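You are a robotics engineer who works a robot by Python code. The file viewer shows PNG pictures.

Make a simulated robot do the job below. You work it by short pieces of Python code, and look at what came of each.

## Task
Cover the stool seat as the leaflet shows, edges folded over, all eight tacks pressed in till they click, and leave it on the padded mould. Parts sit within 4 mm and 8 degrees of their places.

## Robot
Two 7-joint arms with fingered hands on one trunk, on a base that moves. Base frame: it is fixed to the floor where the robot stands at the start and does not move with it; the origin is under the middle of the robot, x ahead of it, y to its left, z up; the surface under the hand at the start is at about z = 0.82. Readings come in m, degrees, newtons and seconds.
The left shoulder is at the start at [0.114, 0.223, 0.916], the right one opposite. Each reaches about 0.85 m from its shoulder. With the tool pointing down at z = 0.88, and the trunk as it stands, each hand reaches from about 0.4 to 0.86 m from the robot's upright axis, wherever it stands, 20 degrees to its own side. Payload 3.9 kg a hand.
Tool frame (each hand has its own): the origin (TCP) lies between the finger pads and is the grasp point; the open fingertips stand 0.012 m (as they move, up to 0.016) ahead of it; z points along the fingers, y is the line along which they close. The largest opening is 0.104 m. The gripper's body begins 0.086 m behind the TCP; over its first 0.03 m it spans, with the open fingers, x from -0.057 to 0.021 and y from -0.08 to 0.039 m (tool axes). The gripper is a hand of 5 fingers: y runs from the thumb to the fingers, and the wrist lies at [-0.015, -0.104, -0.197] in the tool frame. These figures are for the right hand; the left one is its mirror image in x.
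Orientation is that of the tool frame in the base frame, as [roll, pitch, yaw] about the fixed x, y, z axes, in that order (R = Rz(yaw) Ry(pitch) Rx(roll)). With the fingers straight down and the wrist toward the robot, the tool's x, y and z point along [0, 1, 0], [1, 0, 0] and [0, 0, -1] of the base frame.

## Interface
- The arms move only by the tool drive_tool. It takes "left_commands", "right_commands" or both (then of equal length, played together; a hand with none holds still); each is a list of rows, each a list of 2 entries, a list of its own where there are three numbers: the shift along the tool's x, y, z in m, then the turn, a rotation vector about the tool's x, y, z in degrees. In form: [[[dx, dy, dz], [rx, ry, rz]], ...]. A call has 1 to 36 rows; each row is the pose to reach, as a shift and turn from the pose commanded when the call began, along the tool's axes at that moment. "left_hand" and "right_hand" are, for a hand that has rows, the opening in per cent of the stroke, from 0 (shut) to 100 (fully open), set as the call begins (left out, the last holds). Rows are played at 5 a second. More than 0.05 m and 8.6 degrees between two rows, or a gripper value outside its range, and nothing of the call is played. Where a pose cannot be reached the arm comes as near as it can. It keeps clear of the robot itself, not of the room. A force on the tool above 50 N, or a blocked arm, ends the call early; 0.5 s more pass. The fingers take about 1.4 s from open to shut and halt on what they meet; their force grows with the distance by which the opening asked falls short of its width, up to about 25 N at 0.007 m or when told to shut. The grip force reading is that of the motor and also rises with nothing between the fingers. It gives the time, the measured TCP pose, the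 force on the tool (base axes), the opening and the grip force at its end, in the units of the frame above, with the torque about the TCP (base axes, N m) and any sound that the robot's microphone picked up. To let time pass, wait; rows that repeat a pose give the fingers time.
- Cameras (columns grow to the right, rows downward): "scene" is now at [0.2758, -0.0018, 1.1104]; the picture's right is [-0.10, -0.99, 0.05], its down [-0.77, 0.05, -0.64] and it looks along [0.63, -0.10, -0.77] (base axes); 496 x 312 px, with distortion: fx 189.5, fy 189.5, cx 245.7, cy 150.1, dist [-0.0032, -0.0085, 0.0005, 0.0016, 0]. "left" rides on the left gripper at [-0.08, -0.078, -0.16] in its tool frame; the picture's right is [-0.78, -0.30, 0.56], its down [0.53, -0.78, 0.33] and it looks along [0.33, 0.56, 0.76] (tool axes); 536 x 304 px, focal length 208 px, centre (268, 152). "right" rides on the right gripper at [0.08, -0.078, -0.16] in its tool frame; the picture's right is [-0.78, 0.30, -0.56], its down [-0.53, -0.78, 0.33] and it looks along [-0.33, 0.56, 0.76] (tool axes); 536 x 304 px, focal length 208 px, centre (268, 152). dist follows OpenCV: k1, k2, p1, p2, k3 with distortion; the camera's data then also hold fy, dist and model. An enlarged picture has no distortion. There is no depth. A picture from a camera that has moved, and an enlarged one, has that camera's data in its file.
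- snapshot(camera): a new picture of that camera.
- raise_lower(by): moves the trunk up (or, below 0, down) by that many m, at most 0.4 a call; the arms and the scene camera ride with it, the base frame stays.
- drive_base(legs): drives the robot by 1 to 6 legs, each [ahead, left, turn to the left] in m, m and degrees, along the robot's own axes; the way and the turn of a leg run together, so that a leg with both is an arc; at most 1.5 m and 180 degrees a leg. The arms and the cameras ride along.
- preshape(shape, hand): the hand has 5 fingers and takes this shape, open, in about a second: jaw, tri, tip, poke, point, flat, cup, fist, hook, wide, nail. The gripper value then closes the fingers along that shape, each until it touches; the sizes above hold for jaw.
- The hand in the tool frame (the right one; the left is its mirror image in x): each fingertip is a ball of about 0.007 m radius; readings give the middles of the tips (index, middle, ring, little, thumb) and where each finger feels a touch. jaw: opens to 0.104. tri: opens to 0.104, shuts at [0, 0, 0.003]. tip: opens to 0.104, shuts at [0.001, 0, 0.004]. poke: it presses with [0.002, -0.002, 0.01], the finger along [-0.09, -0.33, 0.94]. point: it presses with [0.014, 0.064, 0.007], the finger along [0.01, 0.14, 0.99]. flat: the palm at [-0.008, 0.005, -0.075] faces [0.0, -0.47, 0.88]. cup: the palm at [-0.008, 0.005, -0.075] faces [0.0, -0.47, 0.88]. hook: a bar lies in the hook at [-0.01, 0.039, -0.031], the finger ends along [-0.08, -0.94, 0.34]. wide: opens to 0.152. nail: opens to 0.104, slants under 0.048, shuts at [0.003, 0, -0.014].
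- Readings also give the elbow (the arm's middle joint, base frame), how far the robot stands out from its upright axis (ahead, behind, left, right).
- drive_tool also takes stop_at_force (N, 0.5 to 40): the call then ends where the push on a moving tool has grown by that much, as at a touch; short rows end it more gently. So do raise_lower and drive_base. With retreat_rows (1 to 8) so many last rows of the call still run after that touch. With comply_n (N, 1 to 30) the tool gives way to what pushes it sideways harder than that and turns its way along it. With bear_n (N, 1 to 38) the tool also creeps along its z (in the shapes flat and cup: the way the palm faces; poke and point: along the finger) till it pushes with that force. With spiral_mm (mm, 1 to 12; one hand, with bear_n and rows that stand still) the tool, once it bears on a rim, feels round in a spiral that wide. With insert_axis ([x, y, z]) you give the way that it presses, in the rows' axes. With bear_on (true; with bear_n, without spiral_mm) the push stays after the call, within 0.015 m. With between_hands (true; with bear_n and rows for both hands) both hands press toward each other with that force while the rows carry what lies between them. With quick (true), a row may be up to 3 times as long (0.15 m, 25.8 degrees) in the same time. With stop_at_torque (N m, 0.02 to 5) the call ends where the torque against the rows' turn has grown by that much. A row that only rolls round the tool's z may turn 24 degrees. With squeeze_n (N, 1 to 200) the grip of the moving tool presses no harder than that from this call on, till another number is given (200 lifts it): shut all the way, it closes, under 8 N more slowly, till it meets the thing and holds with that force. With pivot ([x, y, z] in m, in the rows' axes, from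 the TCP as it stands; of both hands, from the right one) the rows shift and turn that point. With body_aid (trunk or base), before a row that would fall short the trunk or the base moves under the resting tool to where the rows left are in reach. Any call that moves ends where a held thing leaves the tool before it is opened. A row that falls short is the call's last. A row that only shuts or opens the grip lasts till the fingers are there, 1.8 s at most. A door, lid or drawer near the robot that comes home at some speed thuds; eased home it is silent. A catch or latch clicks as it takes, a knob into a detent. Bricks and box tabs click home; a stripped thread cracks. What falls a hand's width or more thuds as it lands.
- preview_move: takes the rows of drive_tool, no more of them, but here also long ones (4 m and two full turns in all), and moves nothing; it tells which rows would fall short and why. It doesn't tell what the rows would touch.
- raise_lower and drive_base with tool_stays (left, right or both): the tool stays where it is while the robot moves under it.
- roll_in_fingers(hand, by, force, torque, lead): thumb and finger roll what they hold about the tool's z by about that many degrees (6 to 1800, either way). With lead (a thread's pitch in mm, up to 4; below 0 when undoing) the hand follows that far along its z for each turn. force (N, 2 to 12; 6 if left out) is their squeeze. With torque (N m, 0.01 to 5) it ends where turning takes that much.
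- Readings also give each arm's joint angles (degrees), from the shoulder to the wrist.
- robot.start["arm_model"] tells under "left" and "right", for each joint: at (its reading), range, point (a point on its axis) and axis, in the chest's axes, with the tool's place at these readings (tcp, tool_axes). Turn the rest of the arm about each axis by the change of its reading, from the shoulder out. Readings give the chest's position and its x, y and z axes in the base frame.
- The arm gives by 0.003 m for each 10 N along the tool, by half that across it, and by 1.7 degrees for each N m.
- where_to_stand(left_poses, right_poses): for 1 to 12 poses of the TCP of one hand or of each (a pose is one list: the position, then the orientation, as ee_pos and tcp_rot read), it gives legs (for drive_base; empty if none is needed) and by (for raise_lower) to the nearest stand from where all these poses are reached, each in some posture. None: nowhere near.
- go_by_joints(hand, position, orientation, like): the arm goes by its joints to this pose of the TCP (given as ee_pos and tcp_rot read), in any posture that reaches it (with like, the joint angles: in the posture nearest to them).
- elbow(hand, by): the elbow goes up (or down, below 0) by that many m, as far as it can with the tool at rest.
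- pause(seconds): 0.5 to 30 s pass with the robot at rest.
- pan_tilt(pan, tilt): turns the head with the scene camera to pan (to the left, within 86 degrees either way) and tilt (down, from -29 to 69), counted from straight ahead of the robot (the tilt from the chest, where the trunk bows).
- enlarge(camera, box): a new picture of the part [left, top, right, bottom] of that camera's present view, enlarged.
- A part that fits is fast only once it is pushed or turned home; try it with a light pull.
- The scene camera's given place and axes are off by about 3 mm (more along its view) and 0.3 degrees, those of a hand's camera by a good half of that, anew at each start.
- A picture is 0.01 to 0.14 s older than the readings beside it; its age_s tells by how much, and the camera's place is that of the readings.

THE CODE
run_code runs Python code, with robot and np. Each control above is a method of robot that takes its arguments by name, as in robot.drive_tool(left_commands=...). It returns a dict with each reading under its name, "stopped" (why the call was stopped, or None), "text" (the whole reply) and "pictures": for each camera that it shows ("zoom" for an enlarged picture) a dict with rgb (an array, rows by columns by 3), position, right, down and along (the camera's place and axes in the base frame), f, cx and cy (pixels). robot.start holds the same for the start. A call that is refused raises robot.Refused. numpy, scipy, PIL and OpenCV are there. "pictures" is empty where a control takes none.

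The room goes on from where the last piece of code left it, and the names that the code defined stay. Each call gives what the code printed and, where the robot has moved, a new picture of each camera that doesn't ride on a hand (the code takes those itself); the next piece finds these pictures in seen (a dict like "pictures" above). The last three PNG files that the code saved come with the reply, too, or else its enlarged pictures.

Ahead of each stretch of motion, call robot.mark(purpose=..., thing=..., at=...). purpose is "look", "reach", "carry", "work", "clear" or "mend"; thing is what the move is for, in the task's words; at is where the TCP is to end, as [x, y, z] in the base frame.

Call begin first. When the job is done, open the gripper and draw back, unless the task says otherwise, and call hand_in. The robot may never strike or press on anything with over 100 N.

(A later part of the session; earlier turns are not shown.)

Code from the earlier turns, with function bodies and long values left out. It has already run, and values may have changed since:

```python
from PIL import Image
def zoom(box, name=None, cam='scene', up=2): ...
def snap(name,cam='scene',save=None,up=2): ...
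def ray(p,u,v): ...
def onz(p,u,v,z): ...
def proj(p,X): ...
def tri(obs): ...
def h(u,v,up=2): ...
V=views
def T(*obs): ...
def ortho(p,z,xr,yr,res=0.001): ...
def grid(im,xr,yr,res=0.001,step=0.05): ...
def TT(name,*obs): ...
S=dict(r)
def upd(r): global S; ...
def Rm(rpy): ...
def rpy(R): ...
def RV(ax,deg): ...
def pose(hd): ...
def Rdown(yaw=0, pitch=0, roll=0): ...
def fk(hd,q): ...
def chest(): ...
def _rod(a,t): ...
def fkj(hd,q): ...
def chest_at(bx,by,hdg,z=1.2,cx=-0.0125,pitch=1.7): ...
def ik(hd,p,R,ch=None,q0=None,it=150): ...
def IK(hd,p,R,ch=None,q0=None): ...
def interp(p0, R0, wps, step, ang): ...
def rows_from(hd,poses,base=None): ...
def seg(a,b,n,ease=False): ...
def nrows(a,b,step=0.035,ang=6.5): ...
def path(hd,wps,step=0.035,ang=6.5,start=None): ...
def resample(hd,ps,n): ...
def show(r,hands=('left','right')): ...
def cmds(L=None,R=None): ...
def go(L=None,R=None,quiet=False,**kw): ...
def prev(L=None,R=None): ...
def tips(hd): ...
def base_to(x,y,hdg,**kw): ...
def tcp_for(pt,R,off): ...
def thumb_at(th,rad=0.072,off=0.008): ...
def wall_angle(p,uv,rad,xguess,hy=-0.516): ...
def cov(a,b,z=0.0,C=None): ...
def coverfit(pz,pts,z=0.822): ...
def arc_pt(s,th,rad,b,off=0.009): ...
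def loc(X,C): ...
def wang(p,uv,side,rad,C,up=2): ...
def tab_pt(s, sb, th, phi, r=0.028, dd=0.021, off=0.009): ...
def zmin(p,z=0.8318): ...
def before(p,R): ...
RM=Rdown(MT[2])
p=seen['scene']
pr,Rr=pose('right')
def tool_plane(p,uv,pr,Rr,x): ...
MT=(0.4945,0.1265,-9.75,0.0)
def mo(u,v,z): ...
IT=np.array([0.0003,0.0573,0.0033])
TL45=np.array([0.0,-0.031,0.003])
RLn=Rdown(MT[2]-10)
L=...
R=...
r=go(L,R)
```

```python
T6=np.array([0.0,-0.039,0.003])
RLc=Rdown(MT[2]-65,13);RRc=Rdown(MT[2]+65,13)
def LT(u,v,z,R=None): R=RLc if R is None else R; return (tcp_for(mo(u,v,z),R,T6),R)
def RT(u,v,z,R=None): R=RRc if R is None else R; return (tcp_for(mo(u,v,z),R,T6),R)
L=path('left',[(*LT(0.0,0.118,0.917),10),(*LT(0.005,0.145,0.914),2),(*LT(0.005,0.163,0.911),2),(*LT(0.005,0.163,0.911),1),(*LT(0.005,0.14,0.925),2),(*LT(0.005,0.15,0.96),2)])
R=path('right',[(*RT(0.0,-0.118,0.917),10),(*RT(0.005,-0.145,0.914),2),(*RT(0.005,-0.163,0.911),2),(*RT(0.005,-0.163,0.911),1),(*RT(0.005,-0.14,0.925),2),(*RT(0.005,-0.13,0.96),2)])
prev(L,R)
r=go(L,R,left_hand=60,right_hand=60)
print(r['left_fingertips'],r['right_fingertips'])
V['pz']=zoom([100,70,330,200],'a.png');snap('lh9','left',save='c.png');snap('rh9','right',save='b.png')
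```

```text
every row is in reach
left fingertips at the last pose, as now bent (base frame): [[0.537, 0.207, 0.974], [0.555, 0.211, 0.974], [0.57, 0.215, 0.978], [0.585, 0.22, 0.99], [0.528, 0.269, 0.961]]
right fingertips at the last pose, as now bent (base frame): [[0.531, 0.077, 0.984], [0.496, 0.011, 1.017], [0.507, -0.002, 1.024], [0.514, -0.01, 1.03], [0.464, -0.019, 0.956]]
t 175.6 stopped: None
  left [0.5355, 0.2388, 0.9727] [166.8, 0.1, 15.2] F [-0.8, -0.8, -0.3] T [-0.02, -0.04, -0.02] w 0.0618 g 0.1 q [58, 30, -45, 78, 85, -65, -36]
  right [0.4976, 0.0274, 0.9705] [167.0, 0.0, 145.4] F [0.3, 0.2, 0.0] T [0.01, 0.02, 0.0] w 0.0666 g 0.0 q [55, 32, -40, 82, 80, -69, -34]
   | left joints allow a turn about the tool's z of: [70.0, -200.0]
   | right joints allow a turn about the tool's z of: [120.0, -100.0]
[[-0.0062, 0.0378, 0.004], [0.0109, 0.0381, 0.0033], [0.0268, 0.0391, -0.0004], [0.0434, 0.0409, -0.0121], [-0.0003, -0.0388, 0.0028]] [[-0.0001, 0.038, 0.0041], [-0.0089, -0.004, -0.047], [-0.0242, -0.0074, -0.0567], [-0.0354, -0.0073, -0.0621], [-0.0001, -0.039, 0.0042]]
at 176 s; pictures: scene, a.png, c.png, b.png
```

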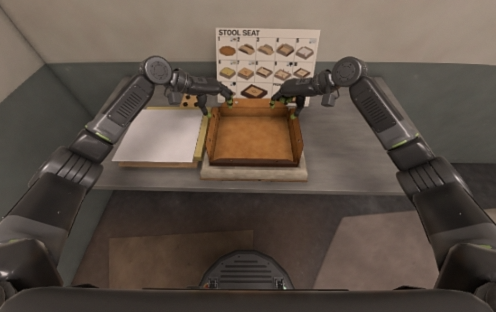

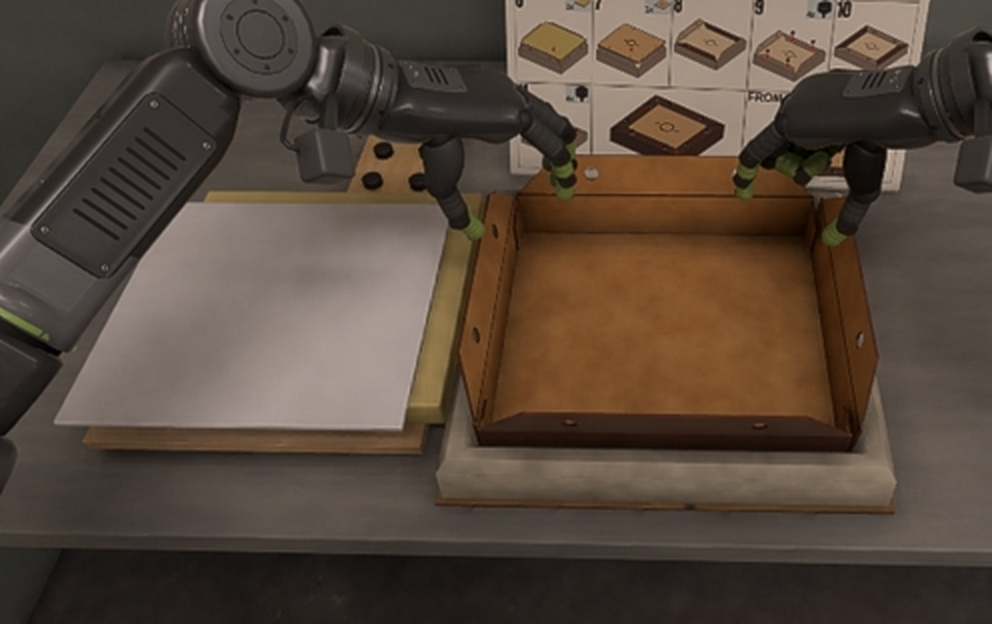

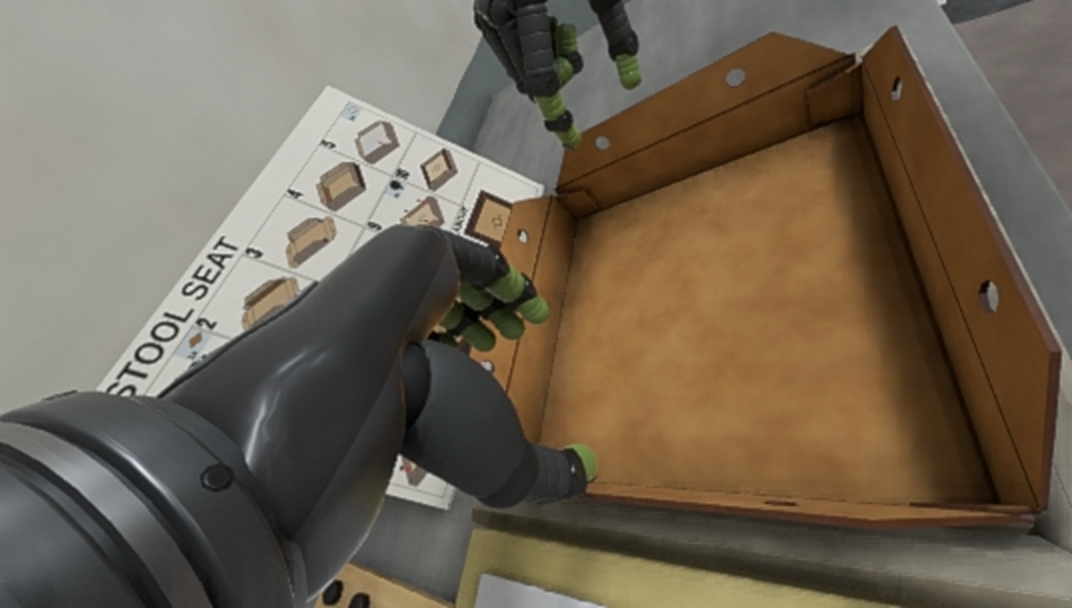

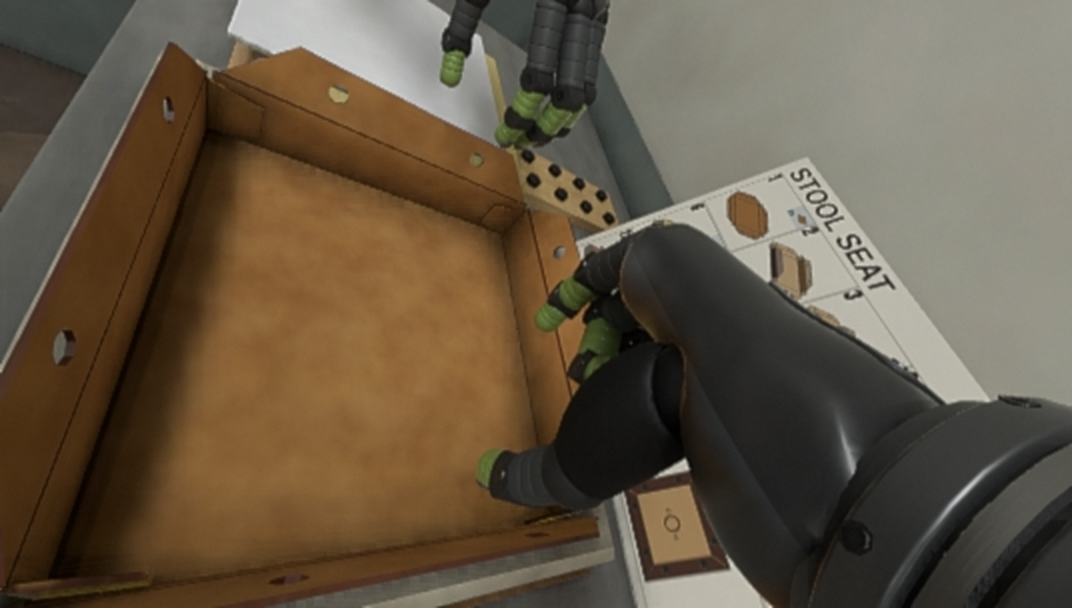

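```python
pz=V['pz']
def L3(X): return loc(X,MT)
print('panel',L3(onz(pz,*h(521,232),0.835)),L3(onz(pz,*h(806,234),0.835)))
print('panel L cam',[L3(onz(V['lh9'],*h(*uv),0.835)) for uv in ((574,219),(862,115),(998,501))])
print('panel R cam',[L3(onz(V['rh9'],*h(*uv),0.835)) for uv in ((205,129),(503,236),(57,580))])
print('thumbs',L3(tips('left')[4]),L3(T(('pz',473,231,2),('rh9',452,75,2))[0]),L3(tips('right')[4]),L3(T(('pz',833,238,2),('lh9',629,77,2))[0]))
for z in (0.872,0.876,0.88):
    print(z,'wad',[L3(onz(pz,*h(*uv),z))[:2] for uv in ((56,422),(402,428),(446,204))])
for z in (0.866,0.87,0.874):
    print(z,'foam',[L3(onz(pz,*h(*uv),z))[:2] for uv in ((206,192),(484,193),(444,406))])
print('wad FR',L3(T(('pz',446,204,2),('lh9',482,574,2),('rh9',478,34,2))[0]),'foam FR',L3(T(('pz',484,193,2),('lh9',474,530,2))[0]))
V['ps']=zoom([165,135,225,173],'a.png');V['ps2']=zoom([100,135,160,173],'b.png')
```

```text
panel [0.1426 0.1438 0.835 ] [ 0.1434 -0.1459  0.835 ]
panel L cam [array([ 0.1399, -0.1514,  0.835 ]), array([-0.1278, -0.143 ,  0.835 ]), array([-0.1277,  0.1298,  0.835 ])]
panel R cam [array([-0.1314,  0.1443,  0.835 ]), array([0.1361, 0.1452, 0.835 ]), array([-0.1276, -0.1382,  0.835 ])]
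thumbs [0.0054 0.1512 0.9611] [0.0039 0.1513 0.9637] [ 0.0044 -0.1308  0.9576] [ 0.0041 -0.1327  0.9596]
0.872 wad [array([-0.1215,  0.4843]), array([-0.1222,  0.2053]), array([0.1418, 0.2135])]
0.876 wad [array([-0.1241,  0.4808]), array([-0.1248,  0.2038]), array([0.1372, 0.212 ])]
0.88 wad [array([-0.1267,  0.4772]), array([-0.1274,  0.2023]), array([0.1326, 0.2105])]
0.866 foam [array([0.1638, 0.4638]), array([0.1656, 0.1801]), array([-0.0963,  0.1773])]
0.87 foam [array([0.1591, 0.4604]), array([0.1609, 0.1788]), array([-0.0991,  0.1761])]
0.874 foam [array([0.1544, 0.457 ]), array([0.1562, 0.1775]), array([-0.1019,  0.1748])]
wad FR [0.0181 0.1841 0.9842] foam FR [0.1513 0.1779 0.8732]
at 176 s; pictures: a.png, b.png
```

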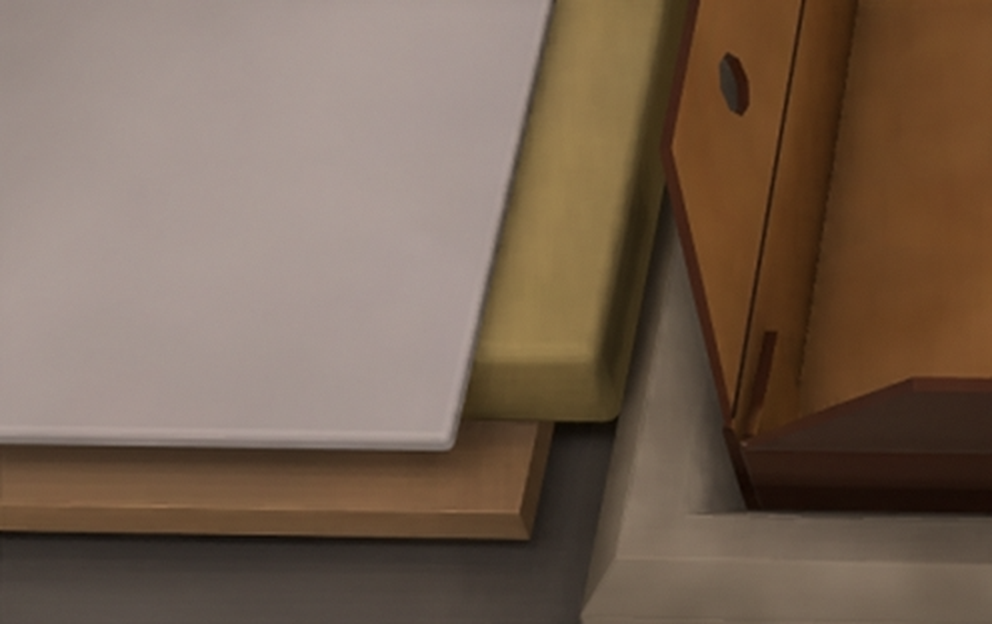

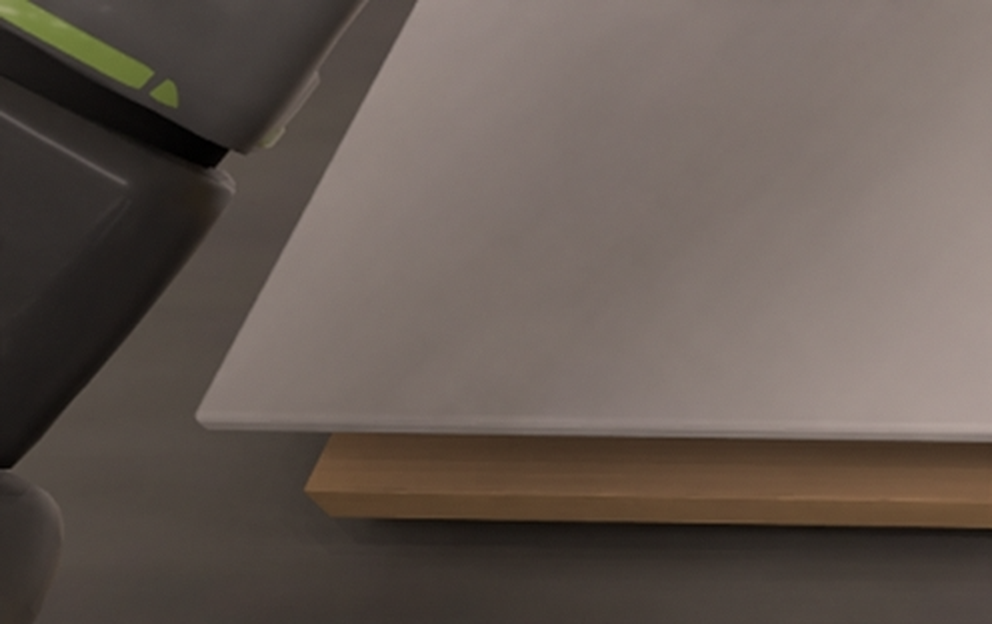

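```python
bt=mo(-0.52,0.17,0)
robot.mark(purpose="reach", thing="wadding", at=mo(0.02,0.45,0.89).round(3).tolist())
r=base_to(bt[0],bt[1],MT[2])
uw=0.002+0.008
L=path('left',[(*LT(uw,0.47,0.955),5),(*LT(uw,0.497,0.93),2),(*LT(uw,0.499,0.895),2)])
R=path('right',[(*RT(uw,0.175,0.955),5),(*RT(uw,0.19,0.93),2),(*RT(uw,0.191,0.895),2)])
prev(L,R)
r=go(L,R)
V['pz']=zoom([150,85,290,185],'a.png');snap('lh10','left',save='c.png');snap('rh10','right',save='b.png')
```

```text
base [0.0106, 0.3779, -9.9] None
every row is in reach
left fingertips at the last pose, as now bent (base frame): [[0.604, 0.541, 0.912], [0.62, 0.545, 0.912], [0.635, 0.55, 0.916], [0.651, 0.555, 0.928], [0.589, 0.615, 0.895]]
right fingertips at the last pose, as now bent (base frame): [[0.58, 0.375, 0.911], [0.558, 0.327, 0.952], [0.568, 0.314, 0.96], [0.576, 0.306, 0.965], [0.538, 0.314, 0.895]]
t 179.9 stopped: None
  left [0.5975, 0.5798, 0.9059] [166.7, -0.1, 15.4] F [0.2, -0.5, -1.2] T [-0.01, -0.01, 0.0] w 0.0616 g 0.1 q [47, 46, -34, 66, 101, -72, -66]
  right [0.5574, 0.3448, 0.9057] [167.0, 0.1, 145.2] F [-0.6, -0.2, -0.2] T [-0.04, -0.03, -0.02] w 0.0647 g 0.0 q [54, 10, -51, 74, 63, -57, -24]
   | left joints allow a turn about the tool's z of: [70.0, -240.0]
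   | right joints allow a turn about the tool's z of: [110.0, -60.0]
at 180 s; pictures: scene, a.png, c.png, b.png
```

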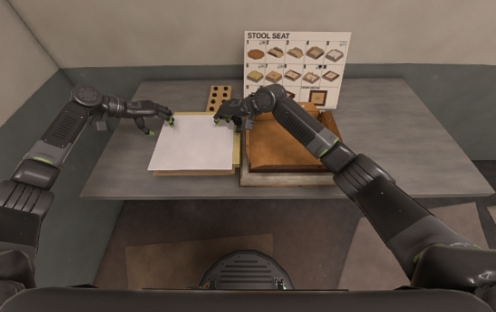

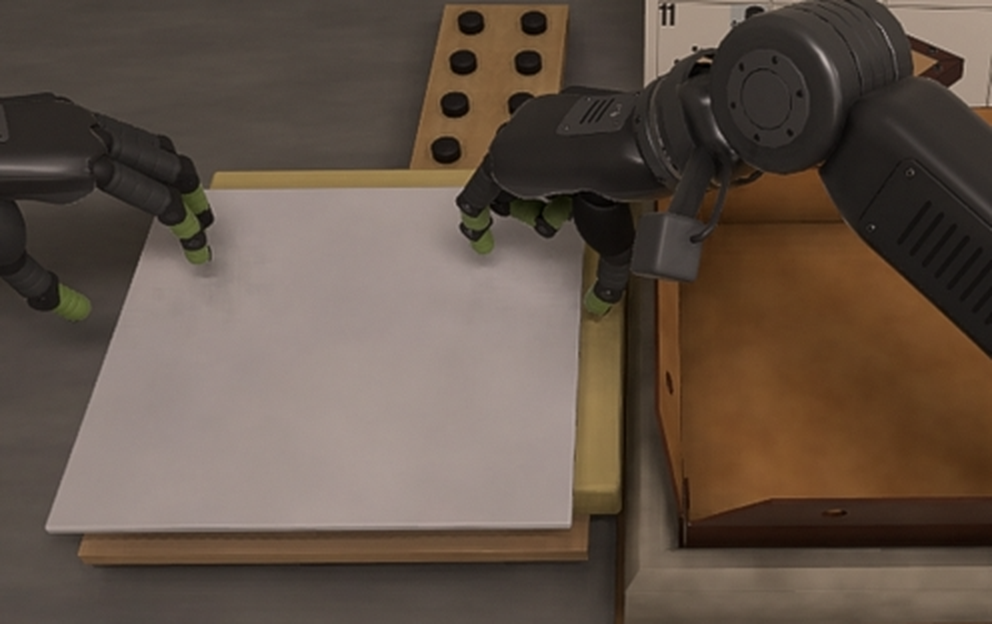

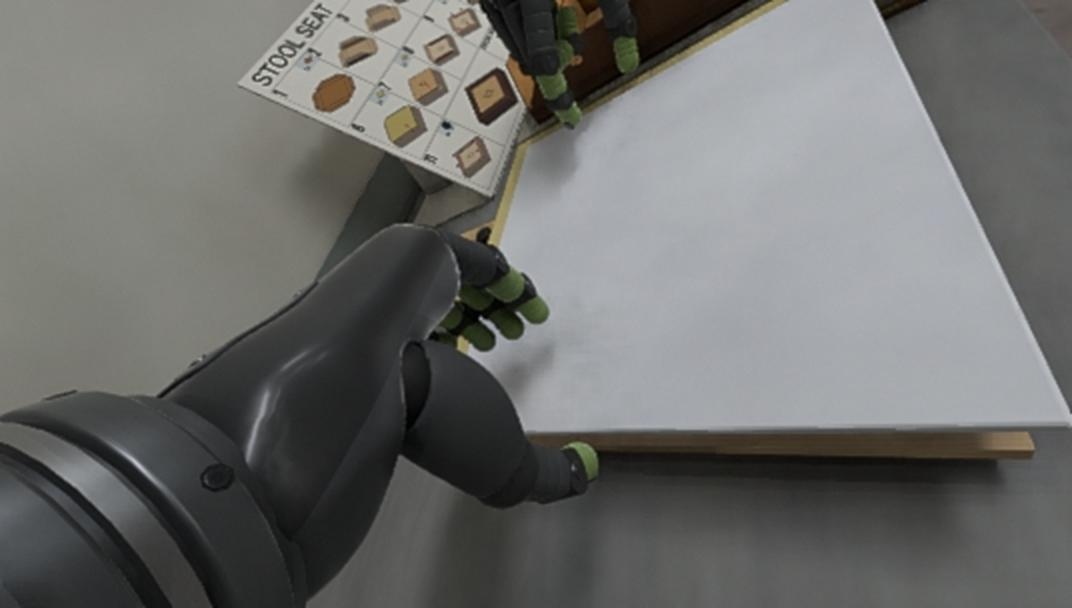

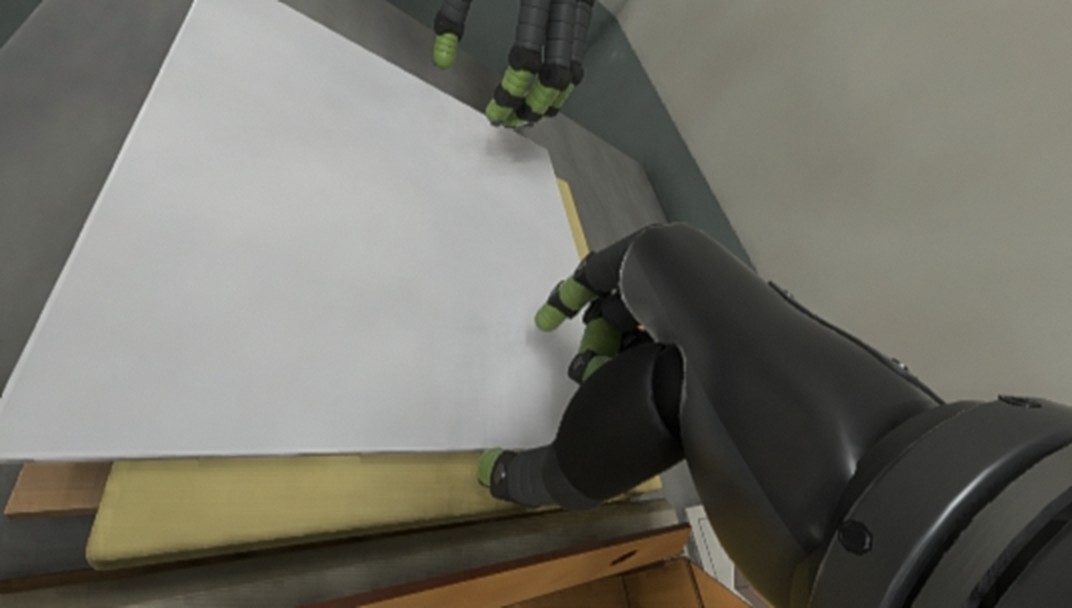

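```python
pr,Rr=pose('right')
r=go(R=path('right',[(pr+[0,0,-0.022],Rr,8)]),stop_at_force=2)
print(L3(tips('right')[4]))
pr,Rr=pose('right')
tt=[x for x in r['right_touch'] if not isinstance(x,str) and x is not None] if 'right_touch' in r else None
print(r.get('right_touch'))
for z in (0.874,0.877,0.88):
    print(z,[L3(onz(V['pz'],*h(*uv),z))[:2] for uv in ((47,526),(571,524),(350,187),(583,250),(146,240))],[L3(onz(V['lh10'],*h(*uv),z))[:2] for uv in ((1068,424),(560,432))],[L3(onz(V['rh10'],*h(*uv),z))[:2] for uv in ((10,459),(470,449),(548,150),(100,197))])
```

```text
t 181.8 stopped: stopped in row 7 (right hand): the force on the tool changed by as much as was asked; the commanded pose now lies on the row's line, as far along as the tool got
  right [0.5594, 0.3441, 0.8932] [167.1, 0.0, 145.1] F [0.4, 0.3, 1.0] T [0.02, 0.05, -0.02] w 0.0646 g 0.0 q [53, 10, -51, 73, 63, -56, -25]
   | right_touch: [-, -, -, -, [0.0034, -0.0431, 0.0121]]
   | right joints allow a turn about the tool's z of: [110.0, -60.0]
   | stopped in row 7 (right hand): the force on the tool changed by as much as was asked; the commanded pose now lies on the row's line, as far along as the tool got
[0.0112 0.1919 0.8815]
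[None, None, None, None, [0.0034, -0.0431, 0.0121]]
0.874 [array([-0.1229,  0.482 ]), array([-0.1244,  0.2032]), array([0.1382, 0.3607]), array([0.0778, 0.2037]), array([0.0904, 0.4843])] [array([-0.1304,  0.4759]), array([0.0364, 0.4765])] [array([-0.127 ,  0.2055]), array([0.0103, 0.2061]), array([0.1322, 0.494 ]), array([-0.1334,  0.2976])]
0.877 [array([-0.1247,  0.4802]), array([-0.1262,  0.203 ]), array([0.1349, 0.3596]), array([0.0748, 0.2034]), array([0.0874, 0.4825])] [array([-0.1298,  0.4769]), array([0.0341, 0.4774])] [array([-0.1265,  0.2047]), array([0.0085, 0.2053]), array([0.1282, 0.4881]), array([-0.1327,  0.2952])]
0.88 [array([-0.1266,  0.4783]), array([-0.128 ,  0.2027]), array([0.1316, 0.3584]), array([0.0719, 0.2031]), array([0.0843, 0.4806])] [array([-0.1292,  0.4778]), array([0.0318, 0.4784])] [array([-0.1259,  0.2039]), array([0.0066, 0.2045]), array([0.1241, 0.4822]), array([-0.132 ,  0.2927])]
at 182 s; pictures: scene
```

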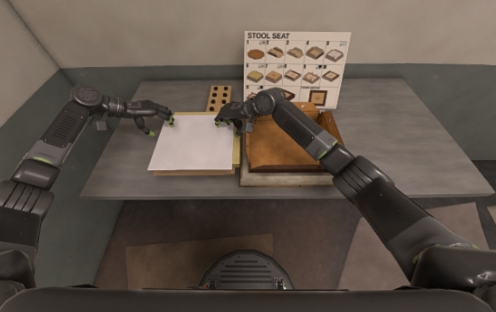

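```python
RLc=Rdown(MT[2]-65,10)
pr,Rr=pose('right');vv=RV([0,0,1],MT[2])@[0,1,0];uu=RV([0,0,1],MT[2])@[1,0,0]
L=path('left',[(*LT(uw,0.495,0.879),3),(*LT(uw,0.488,0.878),2)])
R=path('right',[(pr+0.001*vv,Rr,3),(pr+0.0035*vv,Rr,2)])
r=go(L,R)
robot.mark(purpose="carry", thing="wadding", at=mo(0.026,0.11,0.90).round(3).tolist())
r=go([pose('left')]*6,[pose('right')]*6,between_hands=True,bear_n=5)
print(L3(tips('left')[4]),L3(tips('right')[4]))
V['pz']=zoom([150,85,290,185],'a.png');V['lz']=zoom([240,190,340,270],'c.png',cam='left');V['rz']=zoom([200,190,300,270],'b.png',cam='right')
```

```text
t 184.0 stopped: None
  left [0.5971, 0.5698, 0.8875] [170.2, 0.0, 15.4] F [-0.1, 0.0, -0.7] T [0.02, -0.03, -0.01] w 0.0616 g 0.1 q [47, 44, -36, 66, 97, -71, -64]
  right [0.5596, 0.3484, 0.8944] [167.1, 0.1, 145.1] F [-1.0, 0.2, -0.3] T [-0.05, -0.02, 0.01] w 0.064 g 0.0 q [53, 10, -51, 72, 63, -56, -25]
   | left joints allow a turn about the tool's z of: [60.0, -230.0]
   | right joints allow a turn about the tool's z of: [110.0, -60.0]
t 185.8 stopped: None
  left [0.5983, 0.5642, 0.889] [170.3, 0.0, 15.4] F [1.5, 4.3, 1.2] T [0.07, -0.04, -0.06] w 0.0649 g 0.0 q [48, 44, -37, 67, 96, -70, -64]
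  right [0.5604, 0.3537, 0.8951] [167.2, 0.1, 145.3] F [-0.3, -3.8, 2.3] T [-0.15, 0.05, 0.08] w 0.0656 g 0.1 q [53, 9, -51, 72, 62, -56, -25]
   | left_mean force: [0.27, 2.16, 0.39]
   | left_touch: [-, -, -, -, [-0.0004, -0.0354, 0.0046]]
   | right_mean force: [-0.62, -2.19, 1.25]
   | right_touch: [-, -, -, -, [0.0011, -0.0382, 0.0066]]
   | left joints allow a turn about the tool's z of: [60.0, -230.0]
   | right joints allow a turn about the tool's z of: [100.0, -60.0]
[0.0113 0.4863 0.8795] [0.0098 0.1983 0.8826]
at 186 s; pictures: scene, a.png, c.png, b.png
```

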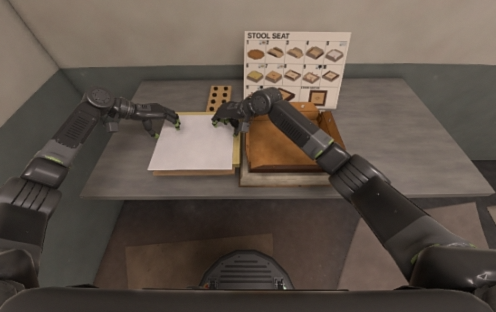

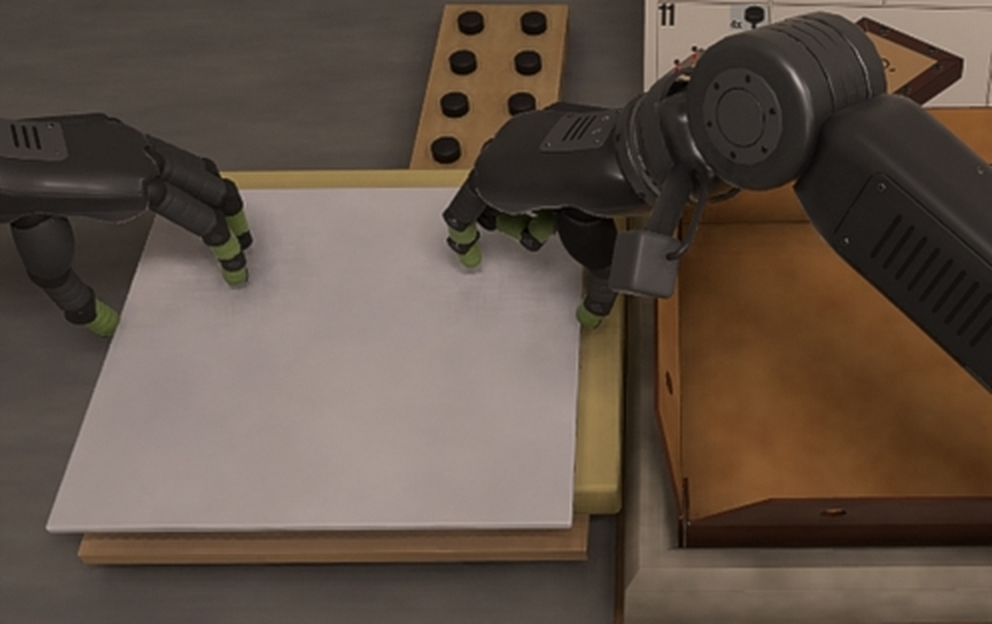

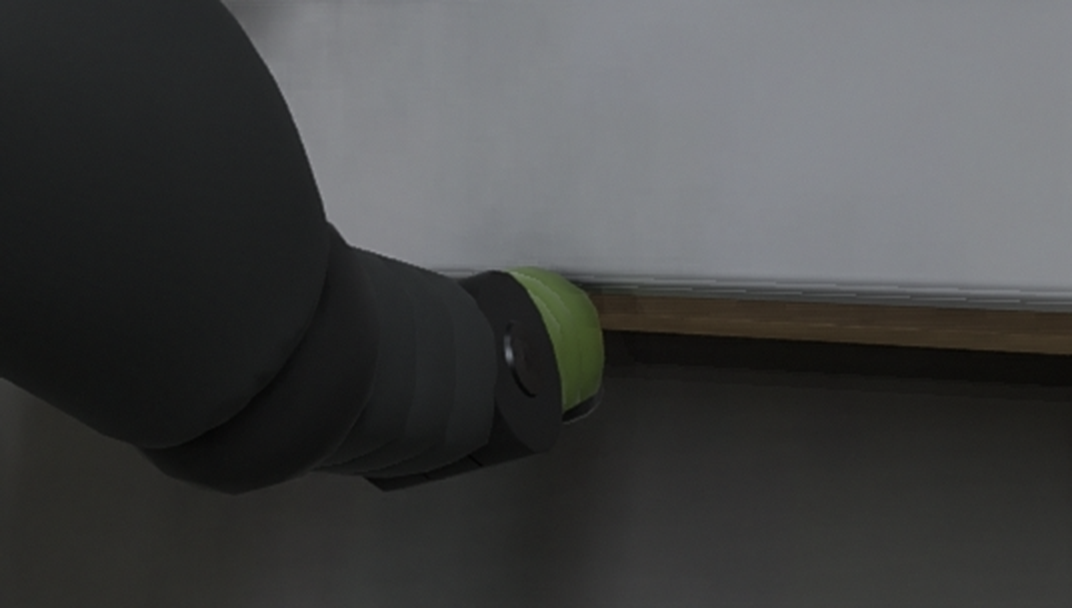

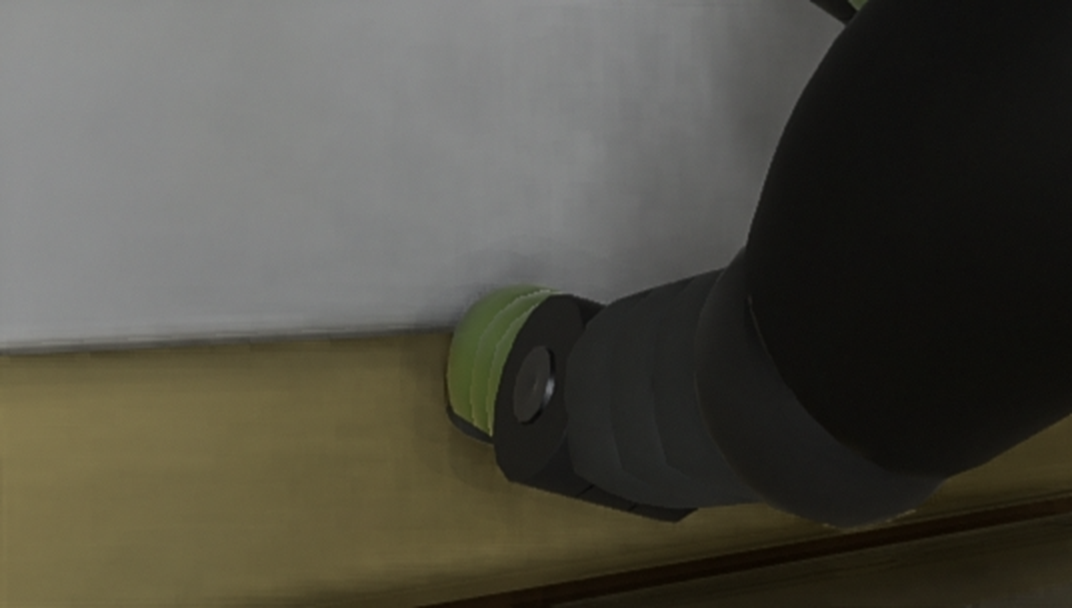

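```python
def both(dlist,**kw):
    pl,Rl=pose('left');pr,Rr=pose('right');L=[];R=[];a=np.zeros(3)
    for d,n in dlist:
        d=d[0]*uu+d[1]*vv+np.array([0,0,d[2]])
        for i in range(1,n+1):
            x=a+(d-a)*i/n;L.append((pl+x,Rl));R.append((pr+x,Rr))
        a=d
    return L,R
r=go(*both([((0,0,0.012),4)]),between_hands=True,bear_n=5)
print(L3(tips('left')[4]),L3(tips('right')[4]))
V['pz']=zoom([150,85,290,185],'a.png');snap('lh10','left',save='c.png');snap('rh10','right',save='b.png')
```

```text
t 187.0 stopped: None
  left [0.5964, 0.5648, 0.8991] [170.3, 0.0, 15.4] F [1.5, 5.2, 0.1] T [0.06, 0.0, -0.08] w 0.0617 g 0.1 q [48, 45, -36, 68, 96, -71, -62]
  right [0.562, 0.3536, 0.9064] [167.3, 0.3, 145.4] F [-1.2, -4.3, -0.3] T [-0.07, -0.01, 0.07] w 0.0617 g 0.1 q [54, 9, -51, 73, 62, -57, -24]
   | left_touch: [-, -, -, -, [-0.0034, -0.0352, 0.0042]]
   | right_touch: [-, -, -, -, [0.0034, -0.0428, 0.0106]]
   | left joints allow a turn about the tool's z of: [70.0, -240.0]
   | right joints allow a turn about the tool's z of: [110.0, -60.0]
[0.0106 0.4839 0.8898] [0.012  0.2007 0.8965]
at 187 s; pictures: scene, a.png, c.png, b.png
```

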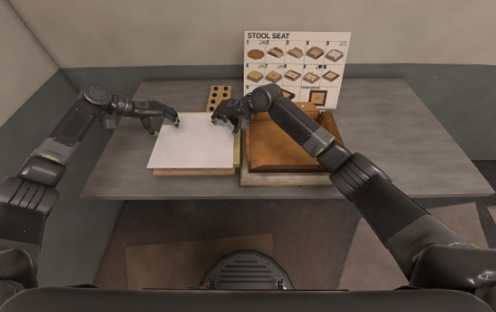

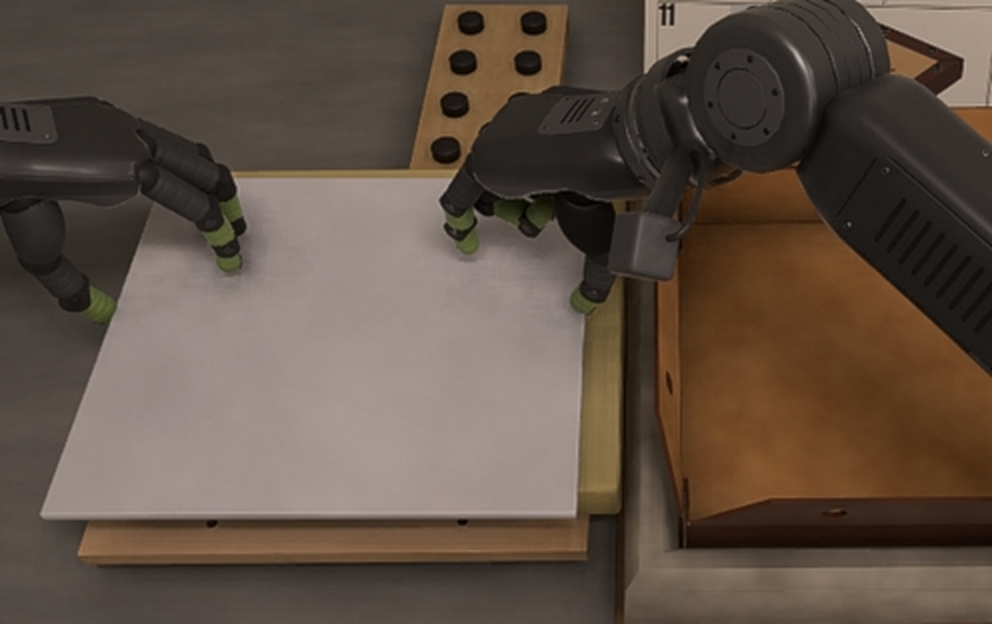

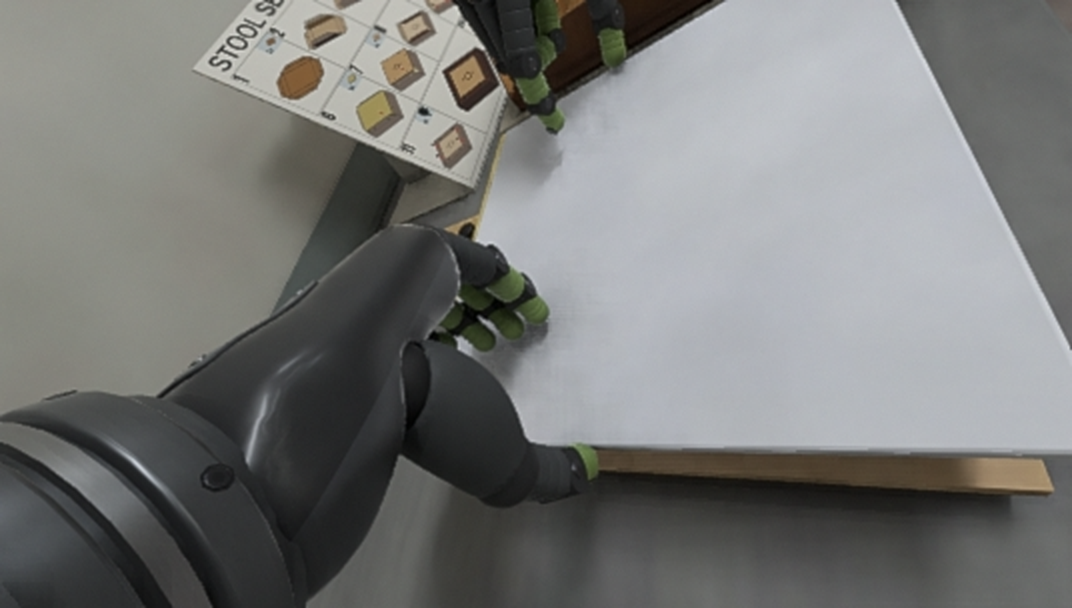

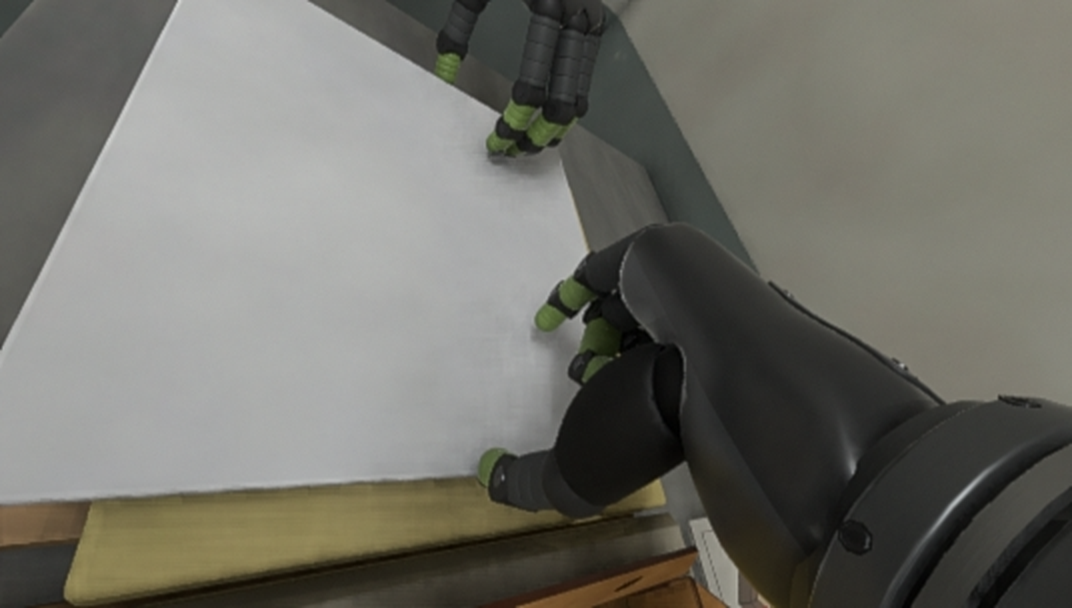

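```python
a1=zoom([200,190,300,270],cam='right');b1=zoom([240,190,340,270],cam='left');c1=zoom([150,150,250,185])
r=upd(robot.pause(seconds=2));show(r)
a2=zoom([200,190,300,270],cam='right');b2=zoom([240,190,340,270],cam='left');c2=zoom([150,150,250,185])
Image.fromarray(np.vstack([np.hstack([a1['rgb'],a2['rgb']]),np.hstack([b1['rgb'],b2['rgb']])])).save('a.png')
Image.fromarray(np.vstack([c1['rgb'],c2['rgb']])).resize((992,1248)).save('b.png')
print(L3(tips('left')[4]),L3(tips('right')[4]))
```

```text
t 189.0 stopped: None
  left [0.5964, 0.5649, 0.8992] [170.3, 0.0, 15.4] F [0.8, 3.9, 0.1] T [0.05, 0.01, -0.08] w 0.0617 g 0.0 q [48, 45, -36, 68, 96, -71, -62]
  right [0.562, 0.3537, 0.9064] [167.3, 0.3, 145.4] F [-1.1, -4.2, 0.2] T [-0.1, 0.0, 0.13] w 0.0623 g 0.1 q [54, 9, -51, 73, 62, -57, -24]
   | left_mean force: [0.87, 4.44, 0.03]
   | left_touch: [-, -, -, -, [-0.0026, -0.034, 0.0044]]
   | right_mean force: [-0.82, -4.57, -0.25]
   | right_touch: [-, -, -, -, [0.0046, -0.0443, 0.011]]
[0.0106 0.484  0.8899] [0.0117 0.202  0.895 ]
at 189 s; pictures: scene, a.png, b.png
```

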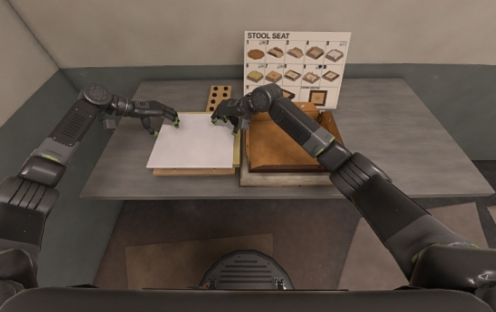

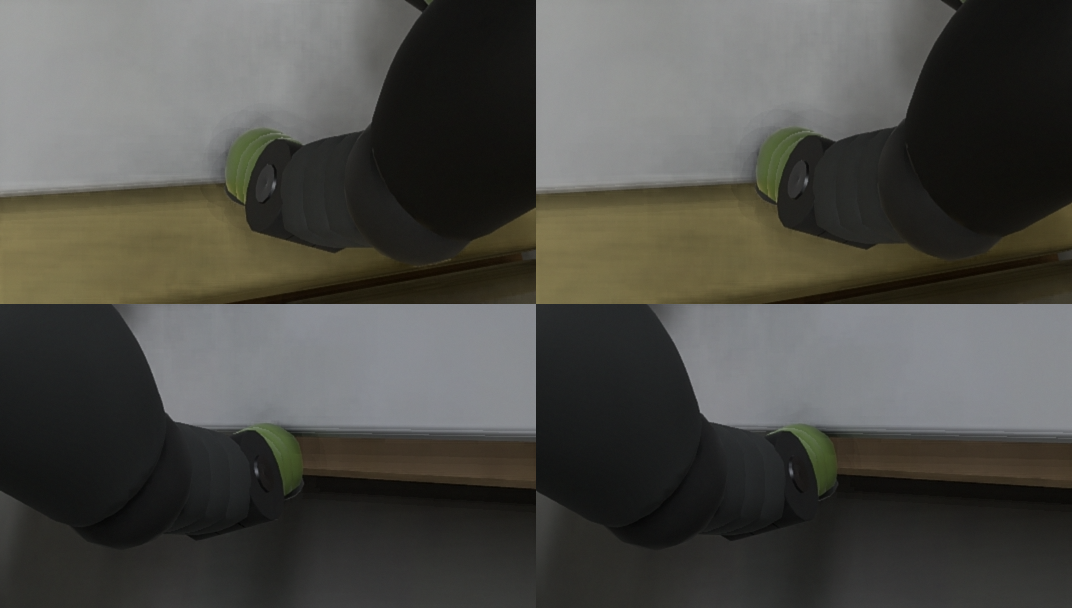

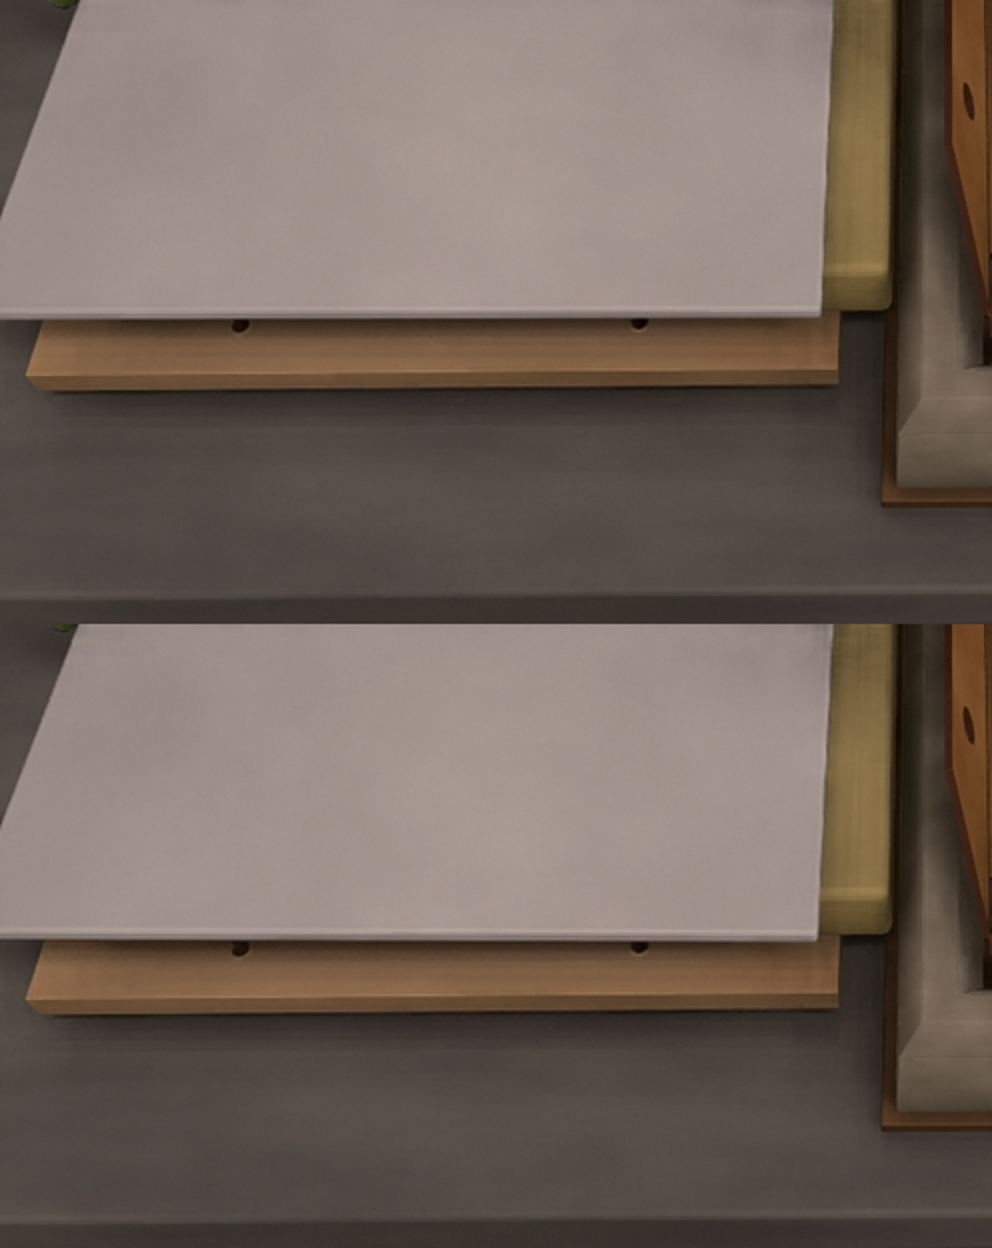

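```python
L,R=both([((0,0,0.012),1),((0,0,0.05),2),((0,-0.008,0.06),1),((0,-0.026,0.062),1),((0.003,-0.313,0.062),10),((0.003,-0.331,0.060),1),((0.003,-0.339,0.054),1),((0.003,-0.339,0.046),2)])
prev(L,R)
r=go(L,R,between_hands=True,bear_n=5)
print(L3(tips('left')[4]),L3(tips('right')[4]))
V['pz']=zoom([225,85,365,195],'a.png');snap('lh10','left',save='c.png');snap('rh10','right',save='b.png')
```

```text
every row is in reach
left fingertips at the last pose, as now bent (base frame): [[0.545, 0.19, 0.95], [0.562, 0.194, 0.95], [0.577, 0.198, 0.954], [0.593, 0.202, 0.966], [0.531, 0.265, 0.938]]
right fingertips at the last pose, as now bent (base frame): [[0.528, 0.052, 0.954], [0.505, 0.003, 0.996], [0.516, -0.01, 1.003], [0.523, -0.018, 1.008], [0.484, -0.01, 0.938]]
t 193.2 stopped: None
  left [0.54, 0.2227, 0.9474] [170.2, 0.0, 15.5] F [-0.7, 0.1, -0.1] T [-0.02, -0.03, -0.05] w 0.0613 g 0.0 q [59, 13, -52, 76, 66, -62, -20]
  right [0.507, 0.0269, 0.9486] [167.0, 0.1, 145.2] F [0.0, 0.5, 0.2] T [0.0, -0.01, -0.02] w 0.0627 g 0.0 q [49, 41, -30, 75, 91, -75, -53]
   | left joints allow a turn about the tool's z of: [60.0, -130.0]
   | right joints allow a turn about the tool's z of: [220.0, -110.0]
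[0.0129 0.1371 0.938 ] [ 0.0135 -0.1308  0.937 ]
at 193 s; pictures: scene, a.png, c.png, b.png
```

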